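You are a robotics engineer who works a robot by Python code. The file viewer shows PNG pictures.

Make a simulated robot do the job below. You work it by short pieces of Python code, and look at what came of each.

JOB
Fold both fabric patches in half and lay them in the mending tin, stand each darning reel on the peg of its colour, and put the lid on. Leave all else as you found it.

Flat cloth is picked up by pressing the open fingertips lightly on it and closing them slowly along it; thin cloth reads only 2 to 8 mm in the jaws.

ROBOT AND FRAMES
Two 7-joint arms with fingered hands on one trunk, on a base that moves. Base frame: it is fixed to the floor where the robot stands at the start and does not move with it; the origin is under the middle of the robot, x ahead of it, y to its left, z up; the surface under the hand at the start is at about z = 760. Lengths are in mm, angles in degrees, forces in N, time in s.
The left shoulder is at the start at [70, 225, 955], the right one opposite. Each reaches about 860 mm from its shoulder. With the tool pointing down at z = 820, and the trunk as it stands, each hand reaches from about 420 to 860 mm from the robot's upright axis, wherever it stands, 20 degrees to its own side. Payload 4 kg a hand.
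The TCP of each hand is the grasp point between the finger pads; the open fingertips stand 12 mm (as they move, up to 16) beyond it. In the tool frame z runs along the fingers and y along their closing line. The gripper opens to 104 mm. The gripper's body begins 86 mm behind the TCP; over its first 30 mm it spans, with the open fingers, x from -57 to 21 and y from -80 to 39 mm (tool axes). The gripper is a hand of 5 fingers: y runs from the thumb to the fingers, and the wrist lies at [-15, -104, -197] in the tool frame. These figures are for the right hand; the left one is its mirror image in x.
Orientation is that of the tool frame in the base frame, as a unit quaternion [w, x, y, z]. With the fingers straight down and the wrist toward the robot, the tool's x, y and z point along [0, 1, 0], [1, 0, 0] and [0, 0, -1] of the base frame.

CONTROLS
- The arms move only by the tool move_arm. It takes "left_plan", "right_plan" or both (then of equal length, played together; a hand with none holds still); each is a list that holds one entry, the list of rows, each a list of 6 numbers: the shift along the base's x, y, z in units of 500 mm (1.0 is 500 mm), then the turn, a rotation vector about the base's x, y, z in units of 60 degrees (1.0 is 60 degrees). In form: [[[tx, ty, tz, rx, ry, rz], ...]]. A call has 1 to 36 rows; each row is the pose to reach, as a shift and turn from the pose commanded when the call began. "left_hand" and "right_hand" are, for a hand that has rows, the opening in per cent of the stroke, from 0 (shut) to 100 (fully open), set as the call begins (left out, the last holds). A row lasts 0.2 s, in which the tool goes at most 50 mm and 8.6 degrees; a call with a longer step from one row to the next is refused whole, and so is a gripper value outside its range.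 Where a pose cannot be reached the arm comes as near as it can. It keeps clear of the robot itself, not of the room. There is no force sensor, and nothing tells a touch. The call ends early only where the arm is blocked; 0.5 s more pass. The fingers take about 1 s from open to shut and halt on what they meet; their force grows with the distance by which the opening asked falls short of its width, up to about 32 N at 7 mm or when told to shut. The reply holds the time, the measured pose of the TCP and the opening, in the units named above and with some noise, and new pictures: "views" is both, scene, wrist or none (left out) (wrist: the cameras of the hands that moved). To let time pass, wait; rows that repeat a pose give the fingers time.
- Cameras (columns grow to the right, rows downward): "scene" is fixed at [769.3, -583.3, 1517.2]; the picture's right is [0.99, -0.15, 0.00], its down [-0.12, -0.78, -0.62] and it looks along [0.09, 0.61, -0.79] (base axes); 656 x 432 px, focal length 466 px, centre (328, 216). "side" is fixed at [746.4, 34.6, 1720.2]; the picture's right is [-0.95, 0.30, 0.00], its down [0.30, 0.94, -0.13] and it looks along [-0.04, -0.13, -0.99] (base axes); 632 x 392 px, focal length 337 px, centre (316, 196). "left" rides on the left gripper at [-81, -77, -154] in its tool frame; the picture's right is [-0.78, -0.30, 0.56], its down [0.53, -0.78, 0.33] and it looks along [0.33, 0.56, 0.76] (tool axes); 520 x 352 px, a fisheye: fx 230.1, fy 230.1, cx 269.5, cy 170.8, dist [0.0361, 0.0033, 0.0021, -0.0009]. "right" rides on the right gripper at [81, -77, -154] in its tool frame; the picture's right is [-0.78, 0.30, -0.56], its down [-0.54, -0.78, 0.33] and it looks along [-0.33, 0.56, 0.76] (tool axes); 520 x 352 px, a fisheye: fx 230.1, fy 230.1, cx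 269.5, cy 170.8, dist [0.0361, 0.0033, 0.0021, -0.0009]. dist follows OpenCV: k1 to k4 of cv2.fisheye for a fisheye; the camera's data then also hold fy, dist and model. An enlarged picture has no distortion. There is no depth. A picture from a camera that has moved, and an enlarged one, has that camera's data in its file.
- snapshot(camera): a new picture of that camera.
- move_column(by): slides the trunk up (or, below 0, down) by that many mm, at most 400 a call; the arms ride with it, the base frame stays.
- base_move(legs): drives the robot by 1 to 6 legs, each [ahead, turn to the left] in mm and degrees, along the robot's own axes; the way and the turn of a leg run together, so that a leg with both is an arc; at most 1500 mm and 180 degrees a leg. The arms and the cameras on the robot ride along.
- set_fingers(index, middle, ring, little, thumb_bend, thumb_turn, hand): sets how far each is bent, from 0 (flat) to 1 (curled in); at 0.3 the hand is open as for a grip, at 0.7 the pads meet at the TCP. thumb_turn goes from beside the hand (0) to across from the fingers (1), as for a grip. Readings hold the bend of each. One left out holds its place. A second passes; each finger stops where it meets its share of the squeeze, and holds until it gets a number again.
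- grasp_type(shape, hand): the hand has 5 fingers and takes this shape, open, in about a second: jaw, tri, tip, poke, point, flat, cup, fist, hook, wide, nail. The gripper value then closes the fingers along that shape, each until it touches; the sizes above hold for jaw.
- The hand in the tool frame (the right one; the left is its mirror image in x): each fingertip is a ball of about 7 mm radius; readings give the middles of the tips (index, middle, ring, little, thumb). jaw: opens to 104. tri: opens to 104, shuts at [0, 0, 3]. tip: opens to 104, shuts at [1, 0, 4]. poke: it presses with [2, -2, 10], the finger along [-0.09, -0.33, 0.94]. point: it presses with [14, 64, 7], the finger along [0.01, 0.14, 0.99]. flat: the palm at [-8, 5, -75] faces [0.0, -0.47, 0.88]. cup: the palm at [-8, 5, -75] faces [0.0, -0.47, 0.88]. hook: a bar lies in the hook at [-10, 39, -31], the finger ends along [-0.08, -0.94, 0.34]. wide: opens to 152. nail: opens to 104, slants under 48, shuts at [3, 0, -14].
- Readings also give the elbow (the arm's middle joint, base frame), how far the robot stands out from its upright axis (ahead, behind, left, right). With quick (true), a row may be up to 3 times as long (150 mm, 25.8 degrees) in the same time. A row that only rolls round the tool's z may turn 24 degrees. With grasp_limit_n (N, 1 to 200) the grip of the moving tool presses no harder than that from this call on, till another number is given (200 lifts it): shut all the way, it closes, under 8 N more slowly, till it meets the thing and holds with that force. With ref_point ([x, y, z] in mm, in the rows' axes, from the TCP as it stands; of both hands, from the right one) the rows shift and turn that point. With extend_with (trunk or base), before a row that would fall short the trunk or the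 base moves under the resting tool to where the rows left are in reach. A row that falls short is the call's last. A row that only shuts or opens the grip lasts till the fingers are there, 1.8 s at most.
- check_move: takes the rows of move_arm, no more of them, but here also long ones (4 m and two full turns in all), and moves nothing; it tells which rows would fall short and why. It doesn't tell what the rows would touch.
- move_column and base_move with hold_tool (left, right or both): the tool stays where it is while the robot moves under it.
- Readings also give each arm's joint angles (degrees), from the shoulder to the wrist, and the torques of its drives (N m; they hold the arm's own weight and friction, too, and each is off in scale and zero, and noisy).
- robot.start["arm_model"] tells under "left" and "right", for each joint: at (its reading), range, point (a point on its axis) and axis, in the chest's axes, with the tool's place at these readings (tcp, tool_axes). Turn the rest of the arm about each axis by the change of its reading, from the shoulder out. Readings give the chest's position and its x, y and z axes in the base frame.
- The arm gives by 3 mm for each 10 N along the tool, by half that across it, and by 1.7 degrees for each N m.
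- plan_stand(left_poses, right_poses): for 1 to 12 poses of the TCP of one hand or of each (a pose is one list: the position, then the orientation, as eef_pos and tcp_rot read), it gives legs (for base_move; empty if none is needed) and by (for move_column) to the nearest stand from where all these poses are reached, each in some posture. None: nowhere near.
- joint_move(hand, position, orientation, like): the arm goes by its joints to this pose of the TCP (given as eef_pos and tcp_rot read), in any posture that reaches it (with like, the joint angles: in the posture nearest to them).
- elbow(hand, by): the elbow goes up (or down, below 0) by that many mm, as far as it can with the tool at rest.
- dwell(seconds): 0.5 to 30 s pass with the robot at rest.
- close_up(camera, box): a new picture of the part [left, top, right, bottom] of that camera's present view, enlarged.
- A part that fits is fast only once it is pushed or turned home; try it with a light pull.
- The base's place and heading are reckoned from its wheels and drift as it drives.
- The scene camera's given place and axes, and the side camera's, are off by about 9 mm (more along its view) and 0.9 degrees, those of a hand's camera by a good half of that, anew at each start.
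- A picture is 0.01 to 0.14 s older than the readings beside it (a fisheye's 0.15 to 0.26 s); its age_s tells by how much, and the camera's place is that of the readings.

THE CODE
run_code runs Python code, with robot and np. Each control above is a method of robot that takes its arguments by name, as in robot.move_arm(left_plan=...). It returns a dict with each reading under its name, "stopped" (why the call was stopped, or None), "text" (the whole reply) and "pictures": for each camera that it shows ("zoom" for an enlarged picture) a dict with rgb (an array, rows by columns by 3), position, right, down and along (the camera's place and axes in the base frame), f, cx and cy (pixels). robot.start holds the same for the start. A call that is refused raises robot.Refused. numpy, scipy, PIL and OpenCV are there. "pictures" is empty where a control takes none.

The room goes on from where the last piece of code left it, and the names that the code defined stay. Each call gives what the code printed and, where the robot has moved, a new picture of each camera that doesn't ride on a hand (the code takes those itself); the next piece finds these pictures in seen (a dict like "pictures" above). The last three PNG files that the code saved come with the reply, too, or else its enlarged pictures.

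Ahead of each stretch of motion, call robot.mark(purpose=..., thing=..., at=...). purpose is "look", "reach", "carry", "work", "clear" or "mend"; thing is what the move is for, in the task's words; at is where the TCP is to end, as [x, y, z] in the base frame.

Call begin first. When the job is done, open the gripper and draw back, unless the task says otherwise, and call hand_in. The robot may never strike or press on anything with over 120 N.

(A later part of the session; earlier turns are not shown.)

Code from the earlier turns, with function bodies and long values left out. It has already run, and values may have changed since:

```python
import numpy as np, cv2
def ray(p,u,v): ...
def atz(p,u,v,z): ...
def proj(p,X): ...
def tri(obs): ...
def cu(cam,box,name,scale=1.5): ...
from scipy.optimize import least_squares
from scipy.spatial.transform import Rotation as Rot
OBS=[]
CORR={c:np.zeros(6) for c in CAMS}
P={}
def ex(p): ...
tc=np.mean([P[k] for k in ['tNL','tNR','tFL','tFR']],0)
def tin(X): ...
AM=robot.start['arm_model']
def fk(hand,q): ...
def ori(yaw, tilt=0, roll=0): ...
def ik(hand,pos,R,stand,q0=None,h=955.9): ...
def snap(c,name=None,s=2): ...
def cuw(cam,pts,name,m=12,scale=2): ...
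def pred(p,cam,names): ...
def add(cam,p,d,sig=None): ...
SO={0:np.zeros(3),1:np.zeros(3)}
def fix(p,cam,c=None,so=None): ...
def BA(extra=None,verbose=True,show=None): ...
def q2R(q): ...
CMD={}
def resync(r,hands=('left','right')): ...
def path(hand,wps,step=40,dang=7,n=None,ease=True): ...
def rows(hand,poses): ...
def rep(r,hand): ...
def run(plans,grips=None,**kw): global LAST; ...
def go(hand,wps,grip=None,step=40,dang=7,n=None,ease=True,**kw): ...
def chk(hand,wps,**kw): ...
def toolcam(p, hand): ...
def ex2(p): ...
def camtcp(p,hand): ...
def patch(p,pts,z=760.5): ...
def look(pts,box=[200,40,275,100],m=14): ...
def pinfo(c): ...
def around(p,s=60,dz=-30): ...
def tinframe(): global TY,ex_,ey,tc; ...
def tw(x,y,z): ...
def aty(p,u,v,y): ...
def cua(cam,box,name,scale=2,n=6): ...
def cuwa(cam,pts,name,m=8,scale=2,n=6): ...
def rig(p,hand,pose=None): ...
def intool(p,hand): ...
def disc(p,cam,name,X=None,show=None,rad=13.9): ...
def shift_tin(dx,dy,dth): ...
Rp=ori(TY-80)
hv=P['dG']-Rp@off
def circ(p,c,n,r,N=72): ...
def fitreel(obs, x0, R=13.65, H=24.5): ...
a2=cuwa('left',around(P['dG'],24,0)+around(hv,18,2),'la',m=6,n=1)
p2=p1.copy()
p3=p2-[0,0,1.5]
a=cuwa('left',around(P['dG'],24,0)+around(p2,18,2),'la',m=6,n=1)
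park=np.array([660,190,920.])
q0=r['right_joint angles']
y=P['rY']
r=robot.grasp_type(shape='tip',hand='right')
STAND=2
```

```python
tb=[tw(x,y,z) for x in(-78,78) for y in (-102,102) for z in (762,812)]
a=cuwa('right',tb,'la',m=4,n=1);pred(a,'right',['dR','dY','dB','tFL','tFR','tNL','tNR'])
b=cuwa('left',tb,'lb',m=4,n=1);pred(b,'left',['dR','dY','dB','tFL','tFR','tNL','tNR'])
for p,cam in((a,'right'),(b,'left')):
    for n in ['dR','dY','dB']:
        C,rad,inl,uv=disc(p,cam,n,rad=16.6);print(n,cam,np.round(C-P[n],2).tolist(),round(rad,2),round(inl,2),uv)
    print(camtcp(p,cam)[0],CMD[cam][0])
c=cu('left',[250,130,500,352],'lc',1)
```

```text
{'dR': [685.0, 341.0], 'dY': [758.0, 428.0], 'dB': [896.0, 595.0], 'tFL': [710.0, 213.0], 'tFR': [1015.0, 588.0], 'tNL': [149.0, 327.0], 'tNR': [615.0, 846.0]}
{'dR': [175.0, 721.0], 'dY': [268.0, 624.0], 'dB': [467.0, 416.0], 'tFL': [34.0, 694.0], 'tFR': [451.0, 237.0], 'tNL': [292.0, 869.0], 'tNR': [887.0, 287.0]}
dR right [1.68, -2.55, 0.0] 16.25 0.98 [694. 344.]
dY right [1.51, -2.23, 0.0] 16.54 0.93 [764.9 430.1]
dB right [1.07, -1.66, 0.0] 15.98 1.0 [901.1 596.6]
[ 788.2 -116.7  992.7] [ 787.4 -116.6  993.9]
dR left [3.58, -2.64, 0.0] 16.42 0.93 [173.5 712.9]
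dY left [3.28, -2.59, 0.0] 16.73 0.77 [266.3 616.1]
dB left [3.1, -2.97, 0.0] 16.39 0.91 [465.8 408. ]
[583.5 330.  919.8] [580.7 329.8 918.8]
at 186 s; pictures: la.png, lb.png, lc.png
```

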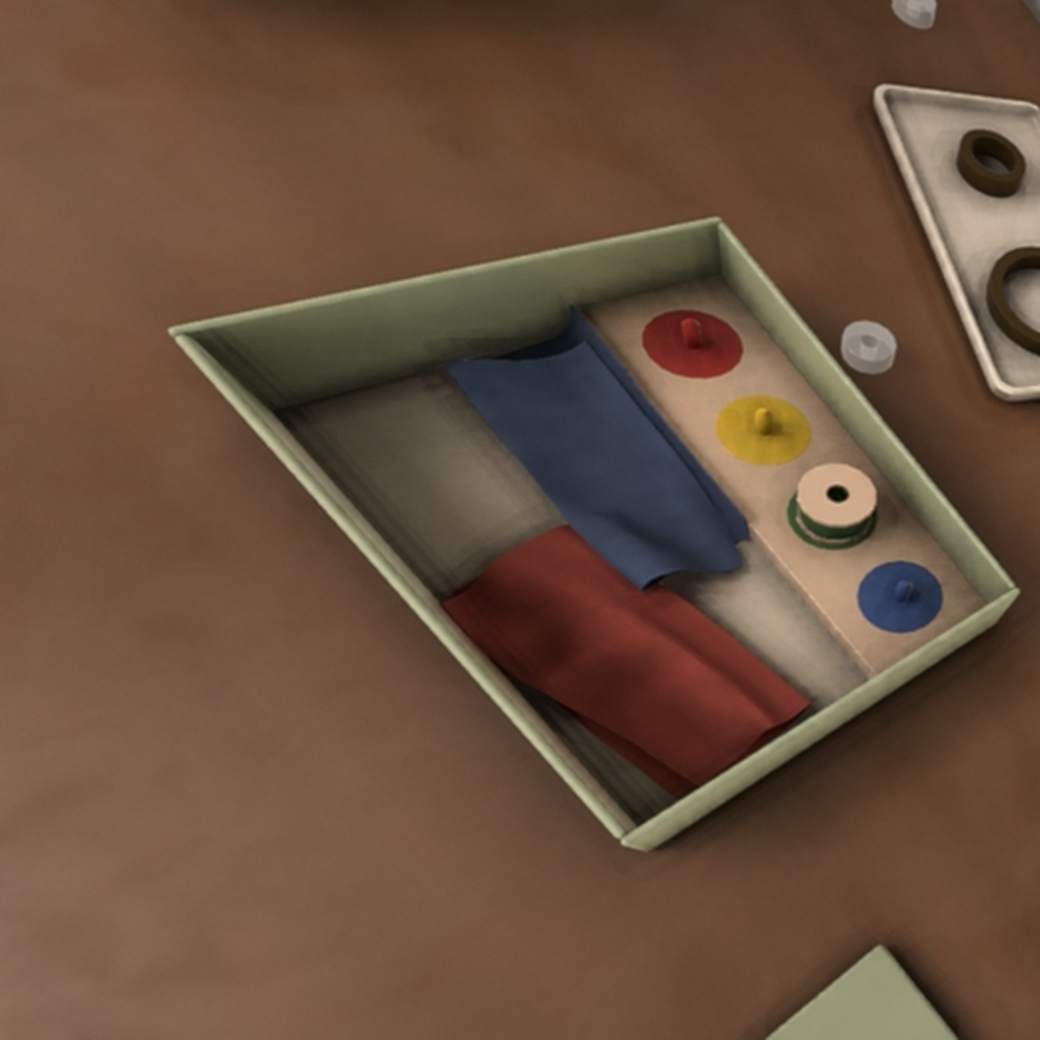

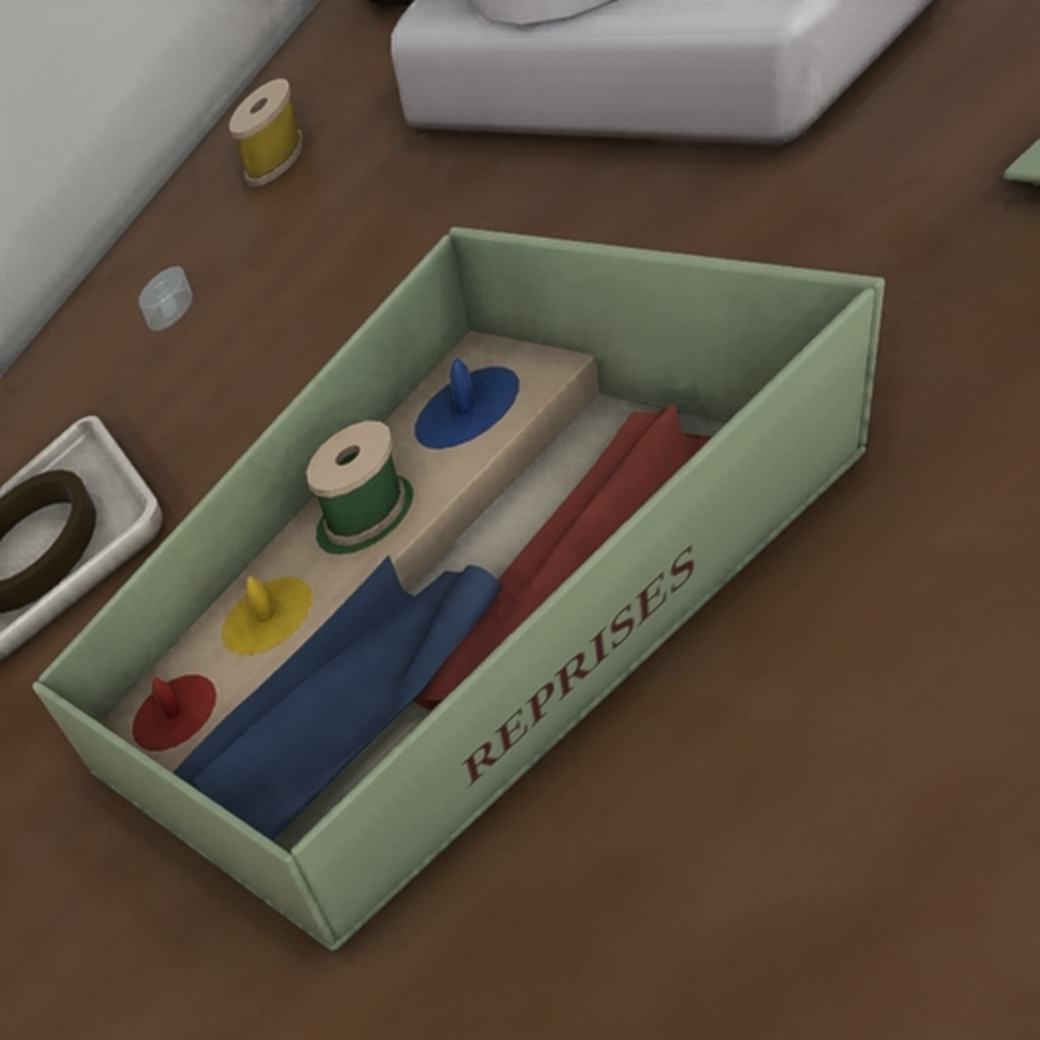

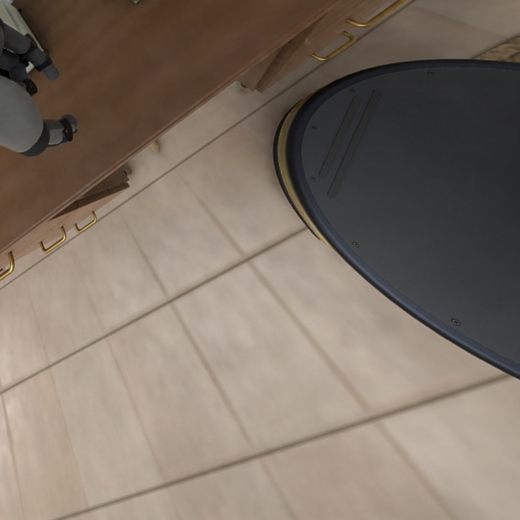

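```python
SO[2]=np.array([-1.8,2.3,0.])
def cm(X,s=None):
    s=SO[STAND] if s is None else s;Rz=Rot.from_euler('z',s[2],degrees=True).as_matrix();o=np.array([160,0,0])
    return Rz.T@(np.array(X,float)-o-[s[0],s[1],0])+o
def wd(X,s=None):
    s=SO[STAND] if s is None else s;Rz=Rot.from_euler('z',s[2],degrees=True).as_matrix();o=np.array([160,0,0])
    return Rz@(np.array(X,float)-o)+o+[s[0],s[1],0]
CMD['right']=(np.array([787.6,-116.8,993.6]),ori(17.4))
y=cm(P['rY']);Ry=ori(-3);hov=np.array([y[0],y[1],820.])
wp=[([905,-114,945],ori(8)),([1004,-124,880],ori(0)),([y[0]-1,y[1],845],Ry),(hov,Ry)]
chk('right',wp)
r=go('right',wp,grip=46,step=42,grasp_limit_n=15)
a=cuwa('right',around(P['rY'],30,-12)+[hov],'la',m=22,n=1);print(camtcp(a,'right')[0]);pred(a,'right',['rY']);pred(rig(a,'right'),'right',['rY'])
b=cuwa('scene',around(P['rY'],45,-12)+[hov],'lb');pred(b,'scene',['rY'])
c=cuwa('side',around(P['rY'],45,-12)+[hov],'lc');pred(c,'side',['rY'])
```

```text
every row is in reach
right fingertips at the last pose, as now bent (base frame): [[1083.0, -133.0, 817.0], [1020.0, -139.0, 866.0], [1017.0, -155.0, 874.0], [1015.0, -166.0, 880.0], [965.0, -127.0, 817.0]]
right t 191.5 stop None pos [1024.4 -130.2  820.2] err [-1.6 -1.4  0.2] rot err [-0.2  0.2  0.2] gap 46.7
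  tips [[0.2, 31.0, 3.9], [-9.2, -4.0, -46.6], [-25.2, -7.3, -54.7], [-35.8, -8.4, -62.2], [0.2, -32.0, 3.7]] bend [0.51, 0.93, 0.95, 0.96, 0.52, 1.0] 
  q [87.6, 31.0, -63.9, 41.3, -127.7, 71.1, -151.9] tq [13.77, 0.18, 2.65, 1.04, -0.1, -0.73, -0.11] elbow [631.2, -253.0, 952.2]
[1026.8 -131.5  818.7]
{'rY': [620.0, 459.0]}
{'rY': [635.0, 465.0]}
{'rY': [659.0, 370.0]}
{'rY': [611.0, 383.0]}
at 192 s; pictures: scene, side, la.png, lb.png, lc.png
```

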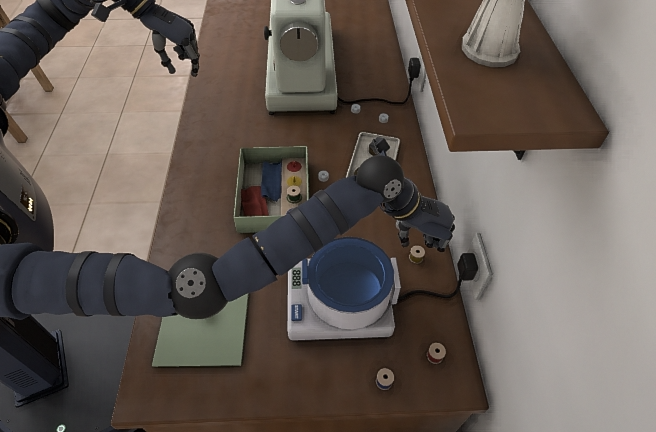

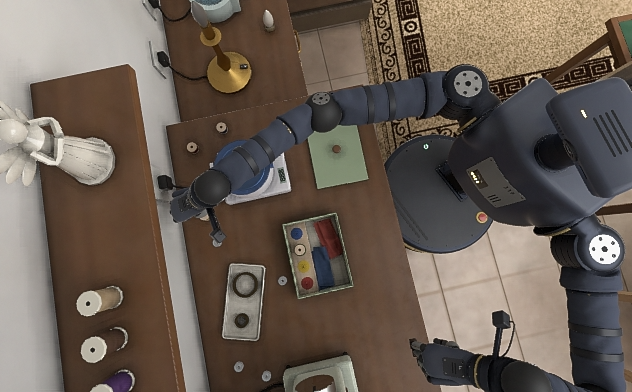

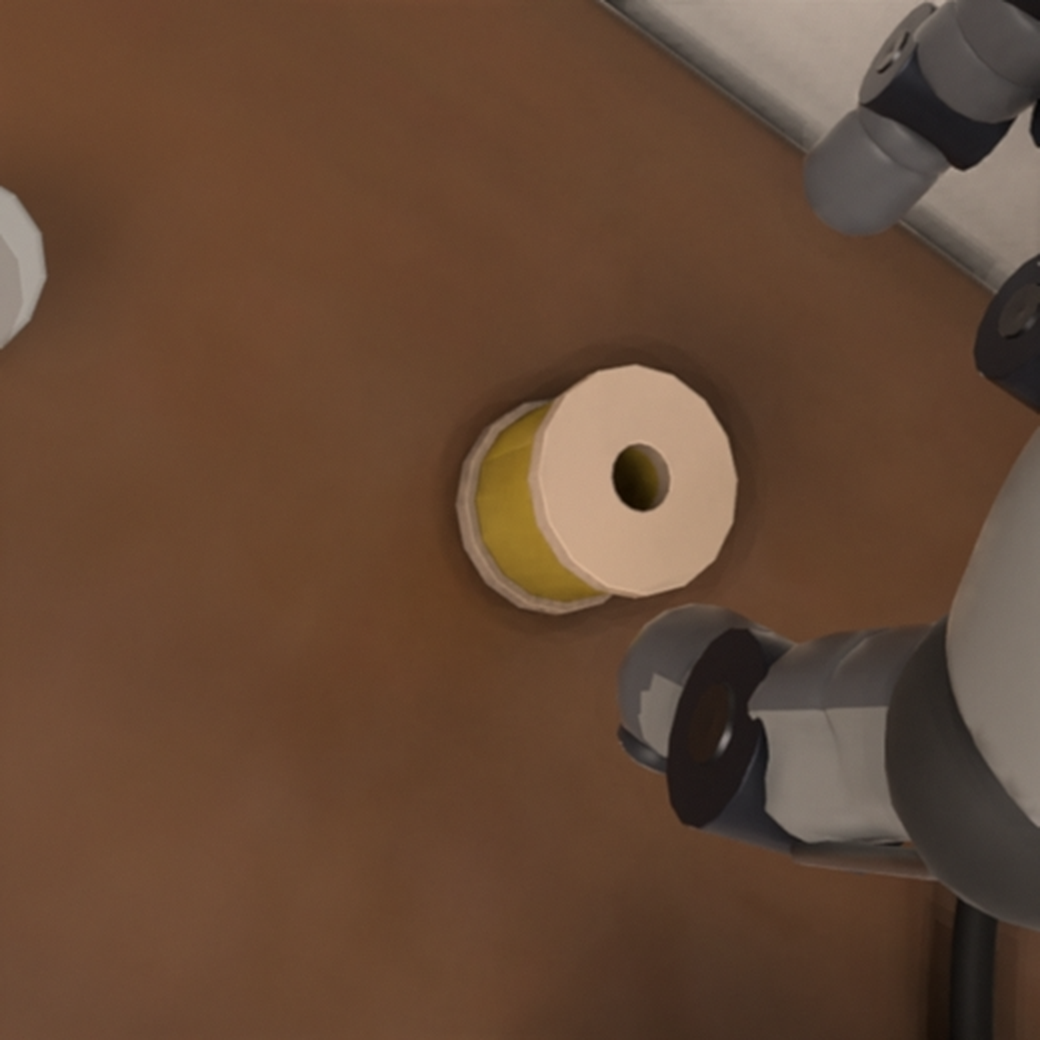

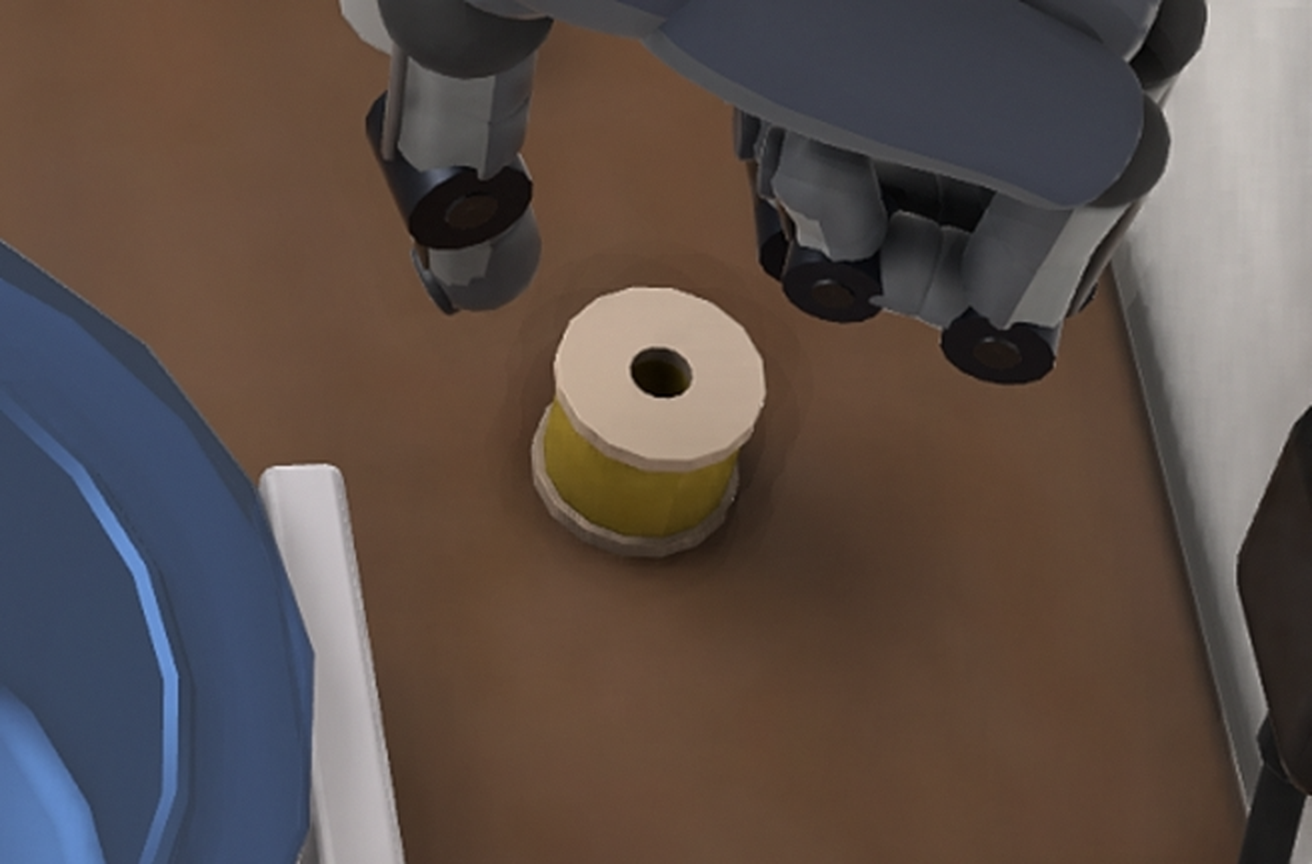

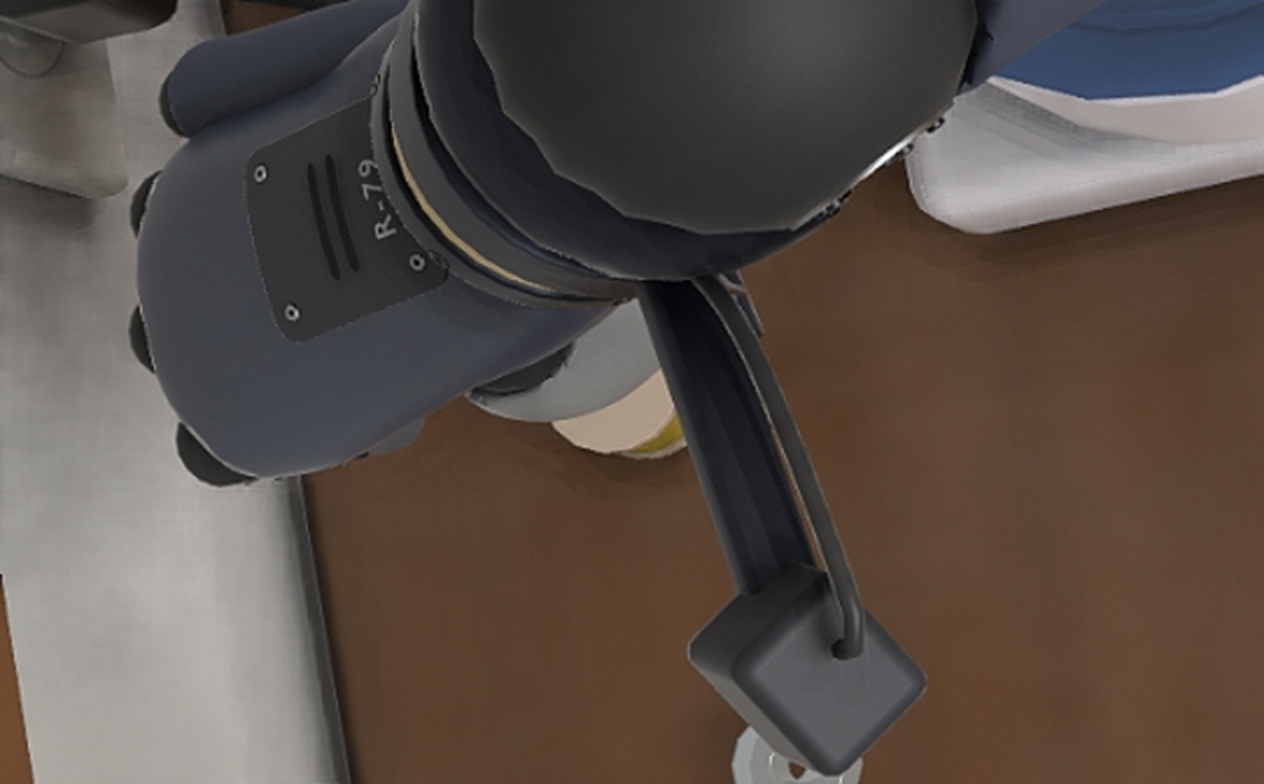

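```python
T=intool(a,'right');print(T['f'])
print('tips proj',proj(T,np.array([0.2,31,3.9])),proj(T,np.array([0.2,-32,3.7])))
print('reel in tool',atz(T,641,477,820-784.6))
Bq=fix(b,'scene');print('scene reel',atz(Bq,661,372,784.6),P['rY'])
print('thumb proj',proj(Bq,wd(CMD['right'][0]+CMD['right'][1]@[0.2,-32,3.7])))
Ar=fix(rig(a,'right'),'right')
X,e=tri([(Ar,695,680),(Bq,478,250)]);print('thumb',CMD['right'][1].T@(cm(X)-CMD['right'][0]),e)
X,e=tri([(Ar,641,477),(Bq,661,372)]);print('reel',X,CMD['right'][1].T@(cm(X)-CMD['right'][0]),e)
bot,n=fitreel([(Ar,24.5,[(540,470),(560,398),(635,365),(705,400),(738,485),(700,570),(635,598),(565,560)]),(Ar,24.5,[(612,477),(640,443),(670,478),(642,512)],4.05),
 (Ar,0,[(457,505),(470,560),(520,607),(560,613),(470,455)]),(Bq,0,[(640,557),(590,545),(700,540),(545,505)]),(Bq,24.5,[(553,370),(765,378),(660,288),(665,460),(590,432)])],P['rY']-[0,0,24.5])
```

```text
1705.4
tips proj [834.7 193.3] [656.8 718.7]
reel in tool [-3.2  1.5 35.4]
scene reel [1024.4 -126.7  784.6] [1024.2 -126.5  784.9]
thumb proj [456.9 249.5]
thumb [ -0.4 -29.4   3.3] [0.0, 0.0]
reel [1023.5 -127.4  785.6] [-1.  -0.6 34.4] [0.5, 0.5]
bottom [1023.5 -127.5  761.4] top [1022.9 -127.3  785.9] tilt deg [-1.4  0.5] rms 0.41
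at 192 s; pictures: none, as the robot has not moved
```

```python
RY_H=a;RY_S=b
# mirror comparison of the two hand cameras on the rigid palm
pl=cu('left',[0,90,300,352],'tl',1);pr=cu('right',[239,90,520,352],'tr',1)
def warp(p,hand,c=None,depth=None):
    T=fix(rig(p,hand,(np.zeros(3),np.eye(3))),hand,c,{STAND:np.zeros(3)})
    return T
TL=warp(pl,'left');TR=warp(pr,'right')
print(TL['position'],TR['position'],pl['f'],pr['f'],pl['cx'],pl['cy'],pr['cx'],pr['cy'])
pl=cu('left',[40,100,300,352],'la',2);pr=cu('right',[239,100,499,352],'lb',2)
```

```text
[ -81.6  -78.2 -156.6] [  79.9  -76.1 -149.2] 121.3 190.3 259.8 259.8 111.8 111.8
at 192 s; pictures: tr.png, la.png, lb.png
```

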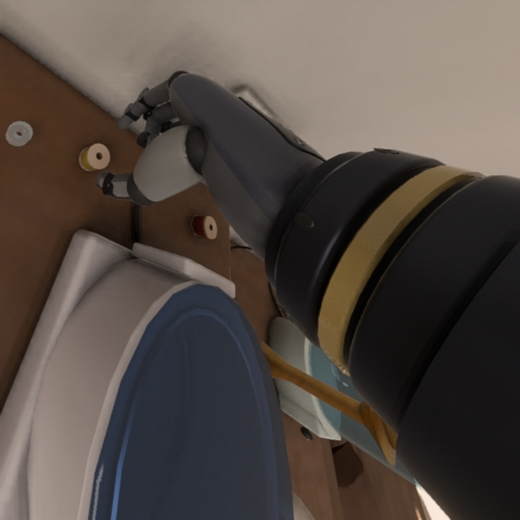

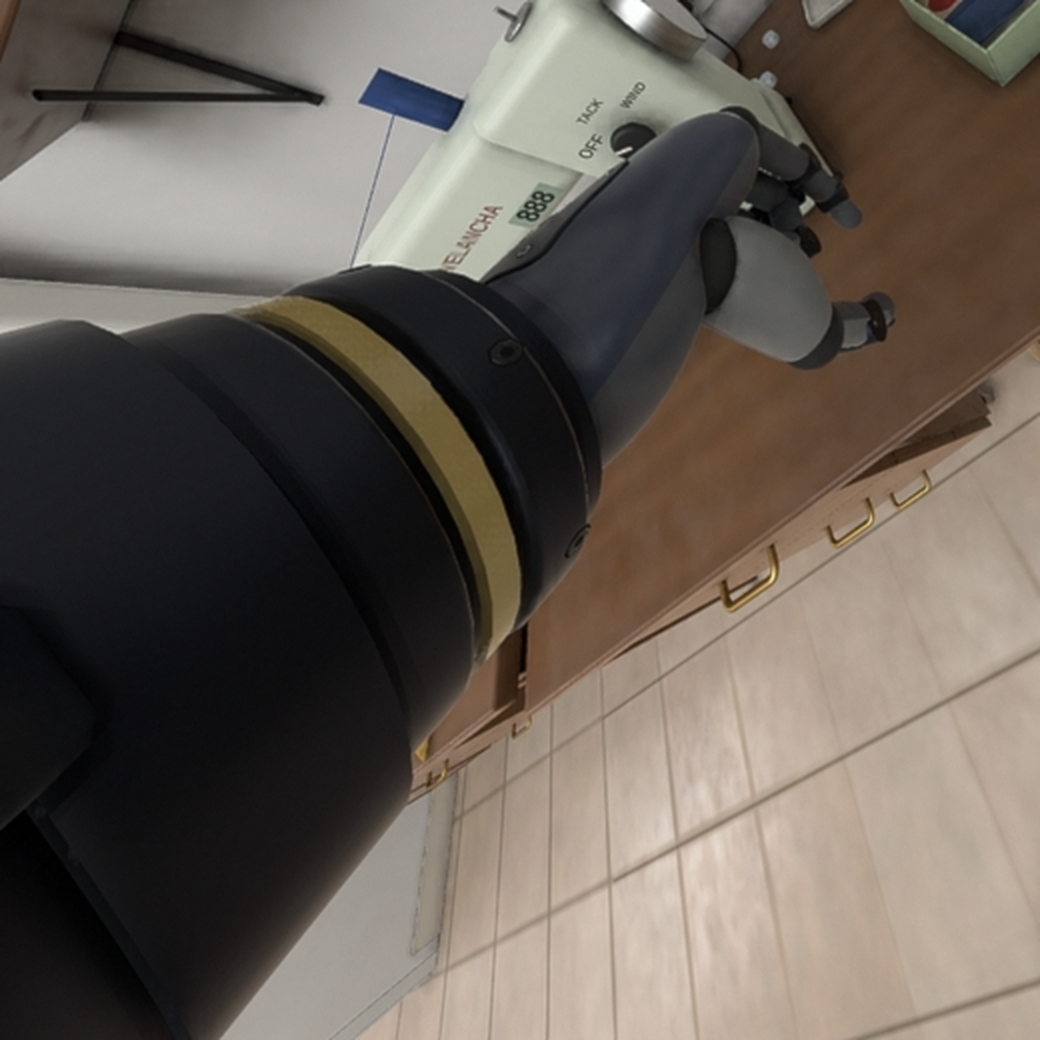

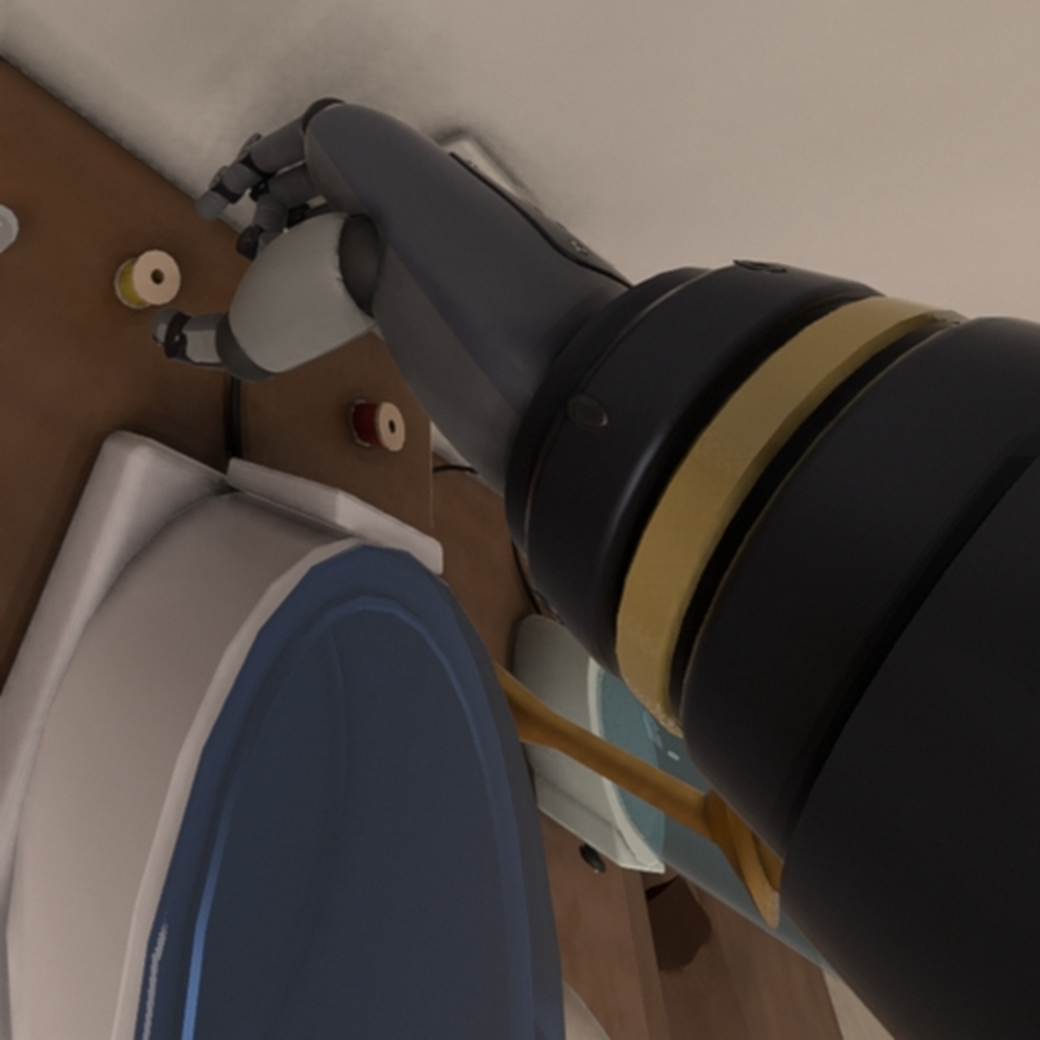

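```python
RO=[]   # (picture with stand, world point, u, v)
for o in OBS:
    if o[0]=='right' and o[2] in P: RO.append((o[1],P[o[2]].copy(),o[3],o[4]))
print(len(RO),len({id(o[0]) for o in RO}))
HO=[(RY_H,np.array([0.4,33.3,5.6]),862,178),(RY_H,np.array([1.2,-30.6,4.4]),695,680)]
ar=rig(RY_H,'right');RO.append((ar,np.array([1024.3,-126.6,784.6]),641,477))
SC=[(fix(RY_S,'scene'),CMD['right'][0]+CMD['right'][1]@[1.2,-30.6,4.4],478,250)]
def offray(q,X,u,v):
    o,d=ray(q,u,v);e1=np.cross(d,q['down']);e1/=np.linalg.norm(e1);return np.array([(X-o)@e1,(X-o)@np.cross(d,e1)])
def calR(verbose=True):
    pics=list({id(o[0]):o[0] for o in RO});n=len(pics)
    def res(x,raw=False):
        c=x[:6];so=dict(SO);so[2]=x[6:9];out=[]
        for p,X,u,v in RO:
            k=pics.index(id(p));q=fix(p,'right',c,so);q['position']=q['position']+x[9+3*k:12+3*k]
            dist=np.linalg.norm(X-q['position']);out+=list(offray(q,X,u,v)/(1 if raw else .4+dist*.001))
        for p,X,u,v in HO:
            q=fix(rig(p,'right',(np.zeros(3),np.eye(3))),'right',c,{STAND:np.zeros(3)});out+=list(offray(q,X,u,v)/(1 if raw else .7))
        for q,X,u,v in SC: out+=list(offray(q,wd(X,x[6:9]),u,v)/(1 if raw else 1.0))
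        if raw: return np.array(out).reshape(-1,2)
        return np.r_[out,c/[3,3,4,.35,.35,.35],x[6:9]/[5,5,.5],x[9:]/1.2]
    s=least_squares(res,np.r_[CORR['right'],SO[2],np.zeros(3*n)],loss='soft_l1',f_scale=2.5)
    CORR['right']=s.x[:6];SO[2]=s.x[6:9];e=res(s.x,True)
    print(np.round(s.x[:6],2).tolist(),np.round(s.x[6:9],2).tolist(),np.round(s.x[9:].reshape(-1,3),1).tolist());print(np.round(e,1).tolist())
# the picture of the tin taken after the turn is gone from memory but for its measurements: use the present wide view instead
w=cuwa('right',tb,'la',m=4,n=1);pred(rig(w,'right'),'right',['dR','dY','dB','tFL','tFR','tNL','tNR'])
calR()
print('reel in tool',atz(intool(RY_H,'right'),641,477,820-784.6))
```

```text
28 21
{'dR': [-35177.0, 11610.0], 'dY': [-6496.0, 3490.0], 'dB': [-1007.0, 1939.0], 'tFL': [13282.0, -1911.0], 'tFR': [-362.0, 1704.0], 'tNL': [3059.0, -1018.0], 'tNR': [3686.0, -3885.0]}
[-3.85, 0.76, 4.17, 0.49, -0.6, 0.31] [-0.4, 0.46, 0.08] [[0.0, 0.3, 0.3], [-0.1, 0.3, 0.3], [0.2, -0.3, 0.0], [0.0, 0.2, 0.1], [-0.2, 0.2, -0.0], [-0.3, -0.1, -0.3], [0.2, 0.3, 0.4], [0.2, -0.1, 0.1], [-0.0, -0.1, -0.1], [0.2, -0.3, 0.0], [0.1, 0.3, 0.5], [0.2, -0.3, 0.1], [-0.1, -0.3, -0.1], [-0.2, -0.7, 0.1], [0.3, -0.6, 0.3], [0.1, -0.5, 0.0], [-0.1, 0.1, -0.2], [-0.0, 0.1, -0.1], [0.1, 0.6, -0.2], [0.5, -1.2, -0.1], [-0.1, -0.5, -0.2], [0.1, 0.2, -0.1]]
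[[0.2, 0.2], [0.3, 0.2], [-0.2, -0.0], [0.1, 0.1], [0.1, -0.0], [0.1, -0.2], [0.1, 0.3], [-0.1, 0.1], [-0.1, -0.1], [-0.2, 0.0], [0.3, 0.4], [-0.2, 0.0], [-0.1, -0.1], [-0.2, -0.2], [-0.3, 0.0], [-0.2, -0.1], [0.2, -0.0], [0.1, -0.0], [0.5, 0.3], [-0.2, 0.1], [0.3, -0.3], [-0.0, 0.0], [0.1, 0.2], [-0.6, -0.1], [-0.1, -0.1], [-0.3, 0.3], [-0.1, -0.0], [0.5, -0.7], [0.1, 0.0], [0.5, 0.3], [0.7, -0.5], [-0.1, 0.2]]
reel in tool [-0.3 -1.3 35.4]
at 192 s; pictures: la.png
```

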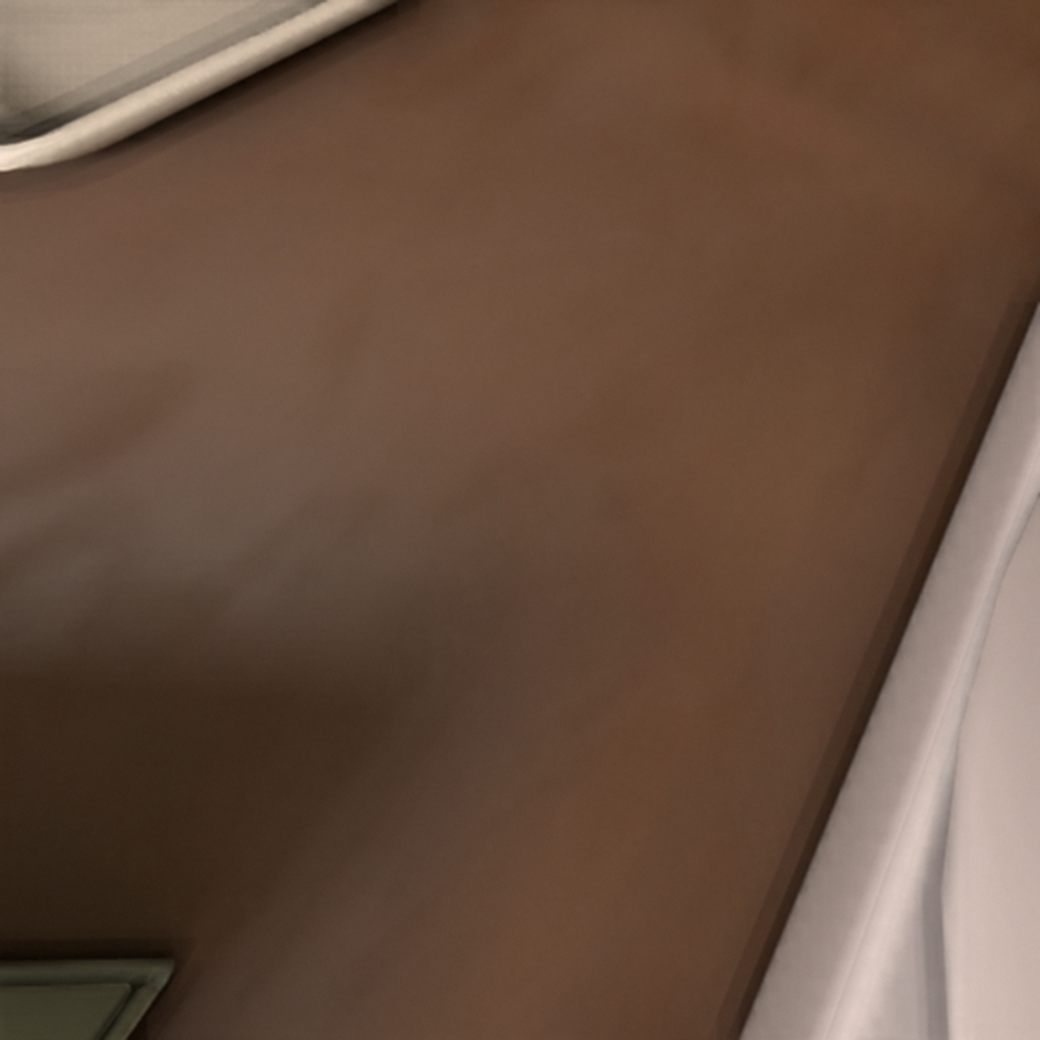

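```python
gp=hov+Ry@[-0.3,-1.0,0];gp[2]=777.
r=go('right',[(gp+[0,0,25],Ry),(gp,Ry)],step=18)
r=run({'right':[CMD['right']]},{'right':0},grasp_limit_n=15)
def inhand(hand,name='la'):
    t=wd(CMD[hand][0]);return cuwa(hand,around(t,20,8)+around(t,20,-24),name,m=6,n=1)
a0=inhand('right','lc')
robot.mark(purpose='carry',thing='yellow darning reel',at=[*P['dY'][:2],805])
r=go('right',[(gp+[0,0,45],Ry)],step=22)
a=inhand('right')
b=cuwa('scene',around(P['rY'],45,-12)+[hov],'lb')
```

```text
right t 192.5 stop None pos [1023.6 -130.9  776.1] err [-1.4 -1.9 -0.9] rot err [-0.2  0.2  0.2] gap 46.7
  tips [[0.2, 31.0, 3.9], [-9.2, -4.0, -46.6], [-25.2, -7.3, -54.7], [-35.8, -8.4, -62.2], [0.2, -32.0, 3.7]] bend [0.51, 0.93, 0.95, 0.96, 0.52, 1.0] 
  q [83.2, 32.3, -64.7, 43.9, -128.1, 67.6, -149.3] tq [14.1, 1.24, 2.73, 1.13, -0.16, -0.81, -0.06] elbow [623.9, -262.2, 932.2]
right t 194.2 stop None pos [1023.6 -130.4  776. ] err [-1.4 -1.4 -1. ] rot err [-0.3  0.3  0.2] gap 20.5
  tips [[0.7, 16.5, 4.2], [-8.1, -5.0, -51.7], [-25.5, -6.1, -59.1], [-36.4, -6.5, -66.6], [0.5, -20.3, 2.4]] bend [0.62, 0.96, 0.98, 0.99, 0.61, 1.0] 
  q [83.2, 32.2, -64.7, 43.7, -128.1, 67.6, -149.3] tq [13.9, 0.63, 2.91, 1.12, -0.14, -0.74, -0.1] elbow [622.1, -262.5, 933.1]
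right t 195.4 stop None pos [1023.8 -131.4  821.9] err [-1.2 -2.4 -0.1] rot err [-0.3  0.3  0.2] gap 20.5
  tips [[-0.4, 17.3, 4.0], [-9.8, -2.0, -58.8], [-24.3, -5.6, -65.1], [-36.7, -5.7, -70.0], [0.5, -20.3, 2.4]] bend [0.62, 1.0, 1.0, 1.0, 0.61, 1.0] 
  q [88.0, 31.2, -64.7, 41.5, -127.0, 71.2, -151.7] tq [13.89, -0.26, 2.61, 1.16, -0.19, -0.82, -0.05] elbow [627.9, -253.3, 957.2]
at 195 s; pictures: scene, side, lc.png, la.png, lb.png
```

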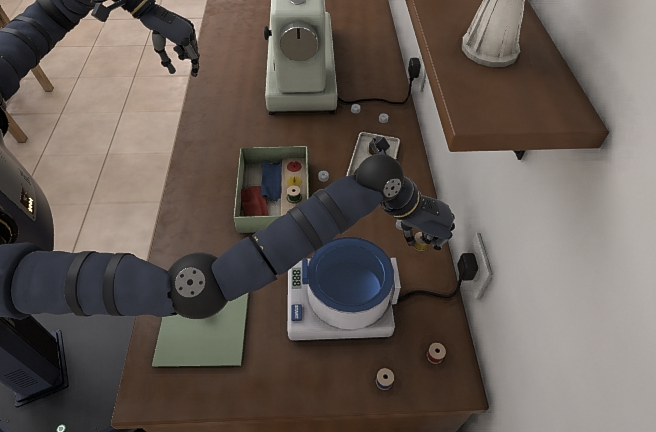

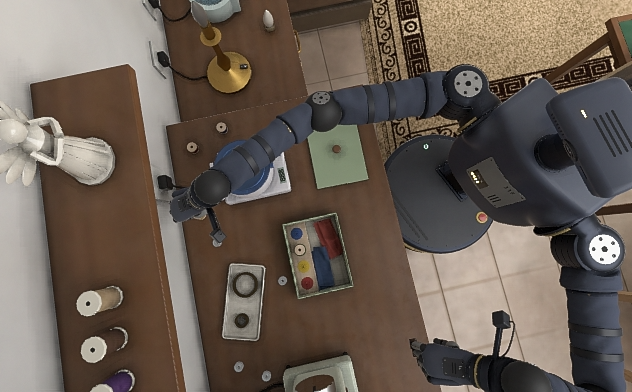

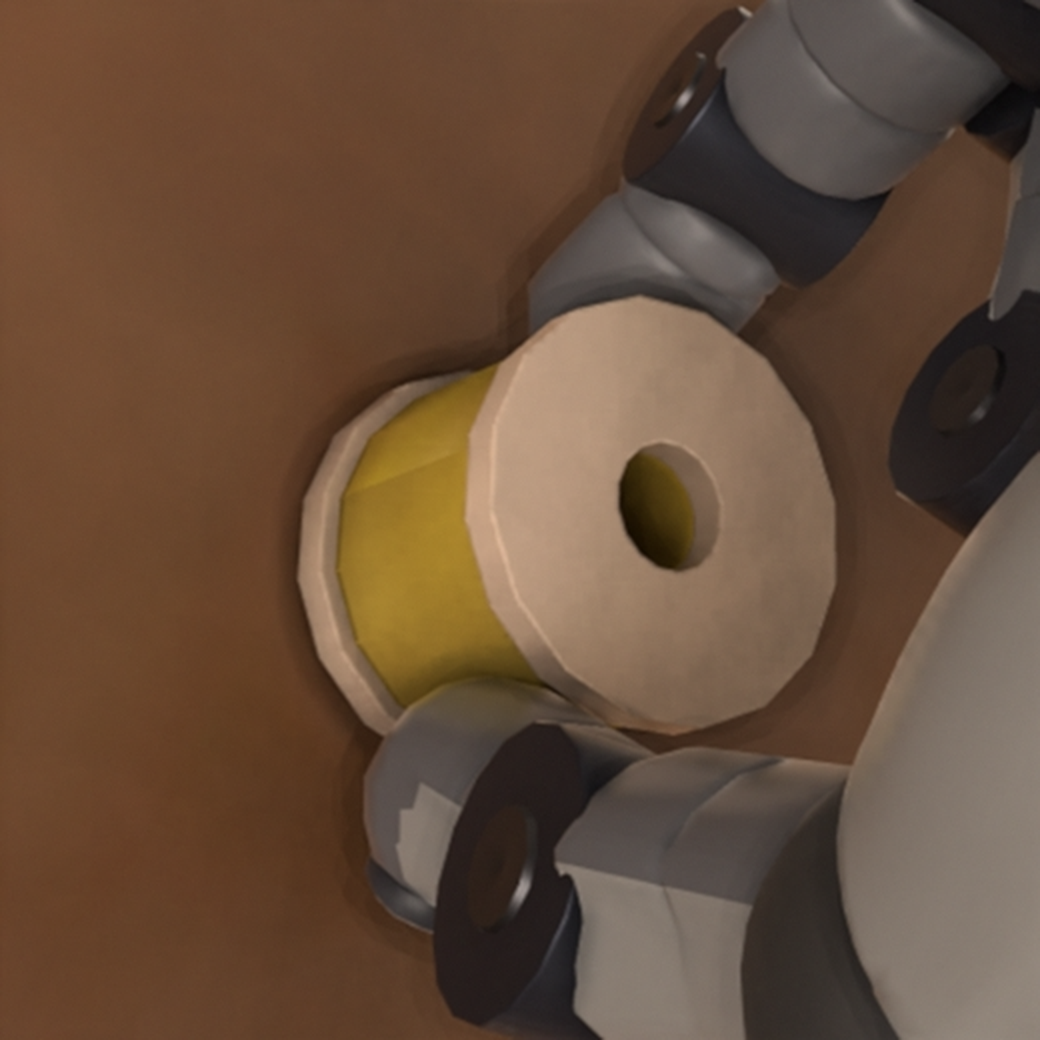

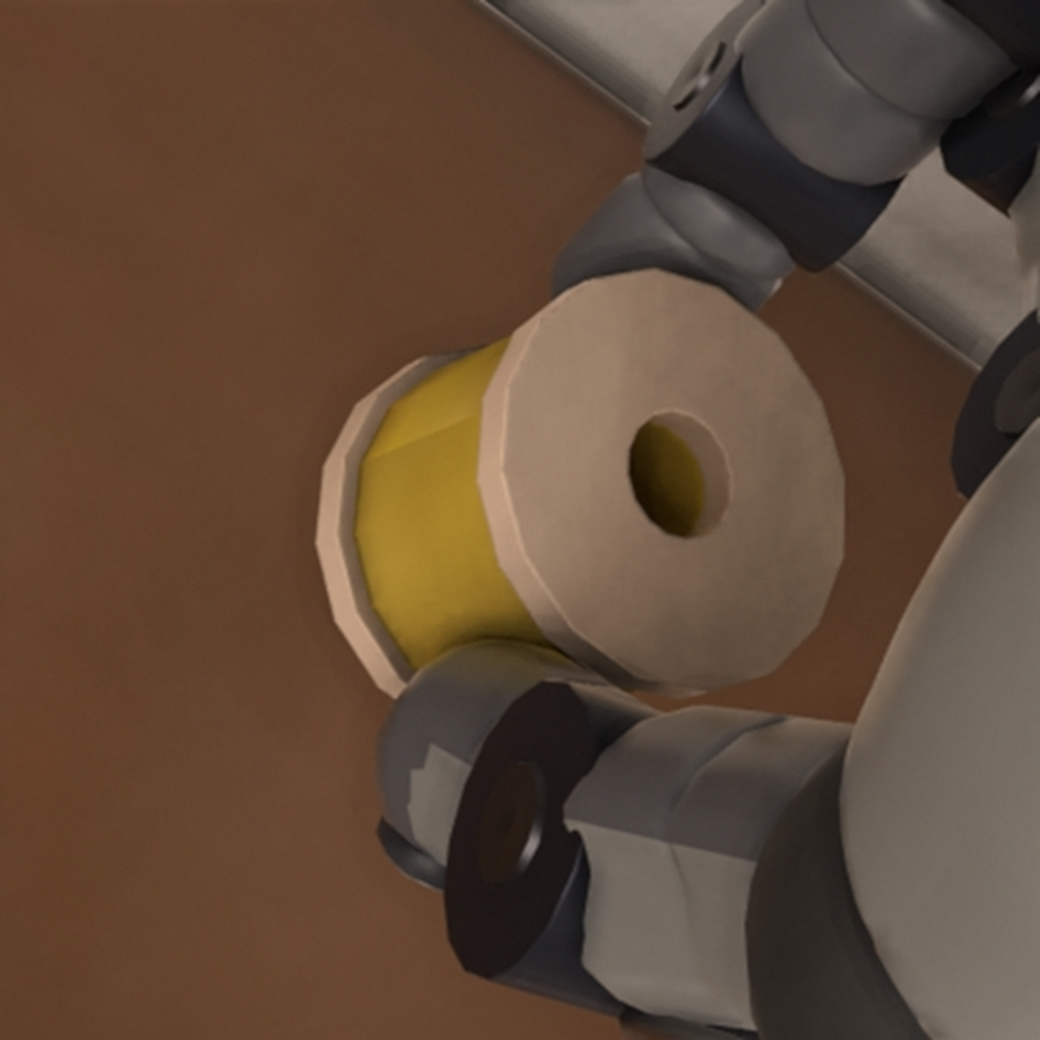

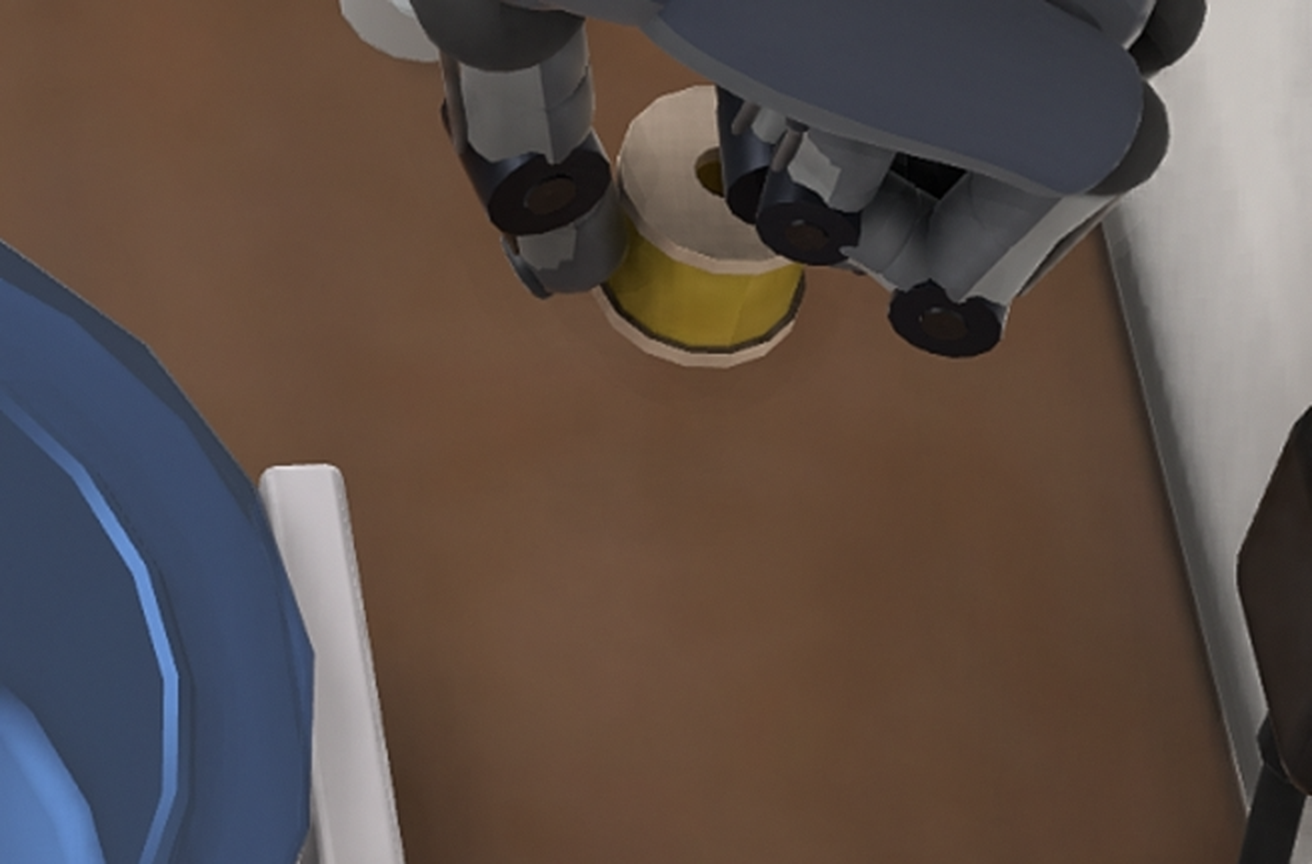

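```python
off=atz(intool(a,'right'),681,474,-8.3);print('reel top in tool',off,'at grasp',atz(intool(a0,'right'),670,506,-8.3));off[2]=0
Rp=ori(49)
hv=cm(P['dY'])-Rp@off;hv[2]=821
wp=[([1000,-98,856],ori(4)),([890,15,866],ori(28)),([hv[0]+8,hv[1]-8,848],ori(46)),(hv,Rp)]
chk('right',wp)
r=go('right',wp,step=42,dang=7.5)
def overpeg(d,hand='right'):
    t=wd(CMD[hand][0])
    a=cuwa(hand,around(P[d],24,0)+around(t,18,8),'la',m=6,n=1)
    b=cuwa('scene',around(P[d],40,0)+[t+[0,0,15]],'lb');pred(b,'scene',[d]);pred(rig(a,hand),hand,[d]);return a,b
a,b=overpeg('dY')
```

```text
reel top in tool [-0.   0.5 -8.3] at grasp [ 0.5  0.2 -8.3]
every row is in reach
right fingertips at the last pose, as now bent (base frame): [[812.0, 102.0, 816.0], [807.0, 82.0, 879.0], [817.0, 69.0, 885.0], [825.0, 61.0, 891.0], [788.0, 74.0, 817.0]]
right t 197.7 stop None pos [803.3  90.8 820.2] err [ 0.8  0.3 -0.8] rot err [-0.3 -0.1 -0.2] gap 20.5
  tips [[-0.4, 17.3, 4.0], [-9.8, -2.0, -58.8], [-24.3, -5.6, -65.1], [-36.7, -5.7, -70.0], [0.5, -20.3, 2.4]] bend [0.62, 1.0, 1.0, 1.0, 0.61, 1.0] 
  q [78.0, 33.2, -60.7, 91.4, -114.3, 77.7, -159.4] tq [12.17, 0.88, 4.83, 0.26, -0.07, -0.89, -0.05] elbow [619.4, -269.9, 907.4]
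{'dY': [652.0, 454.0]}
{'dY': [395.0, 518.0]}
at 198 s; pictures: scene, side, la.png, lb.png
```

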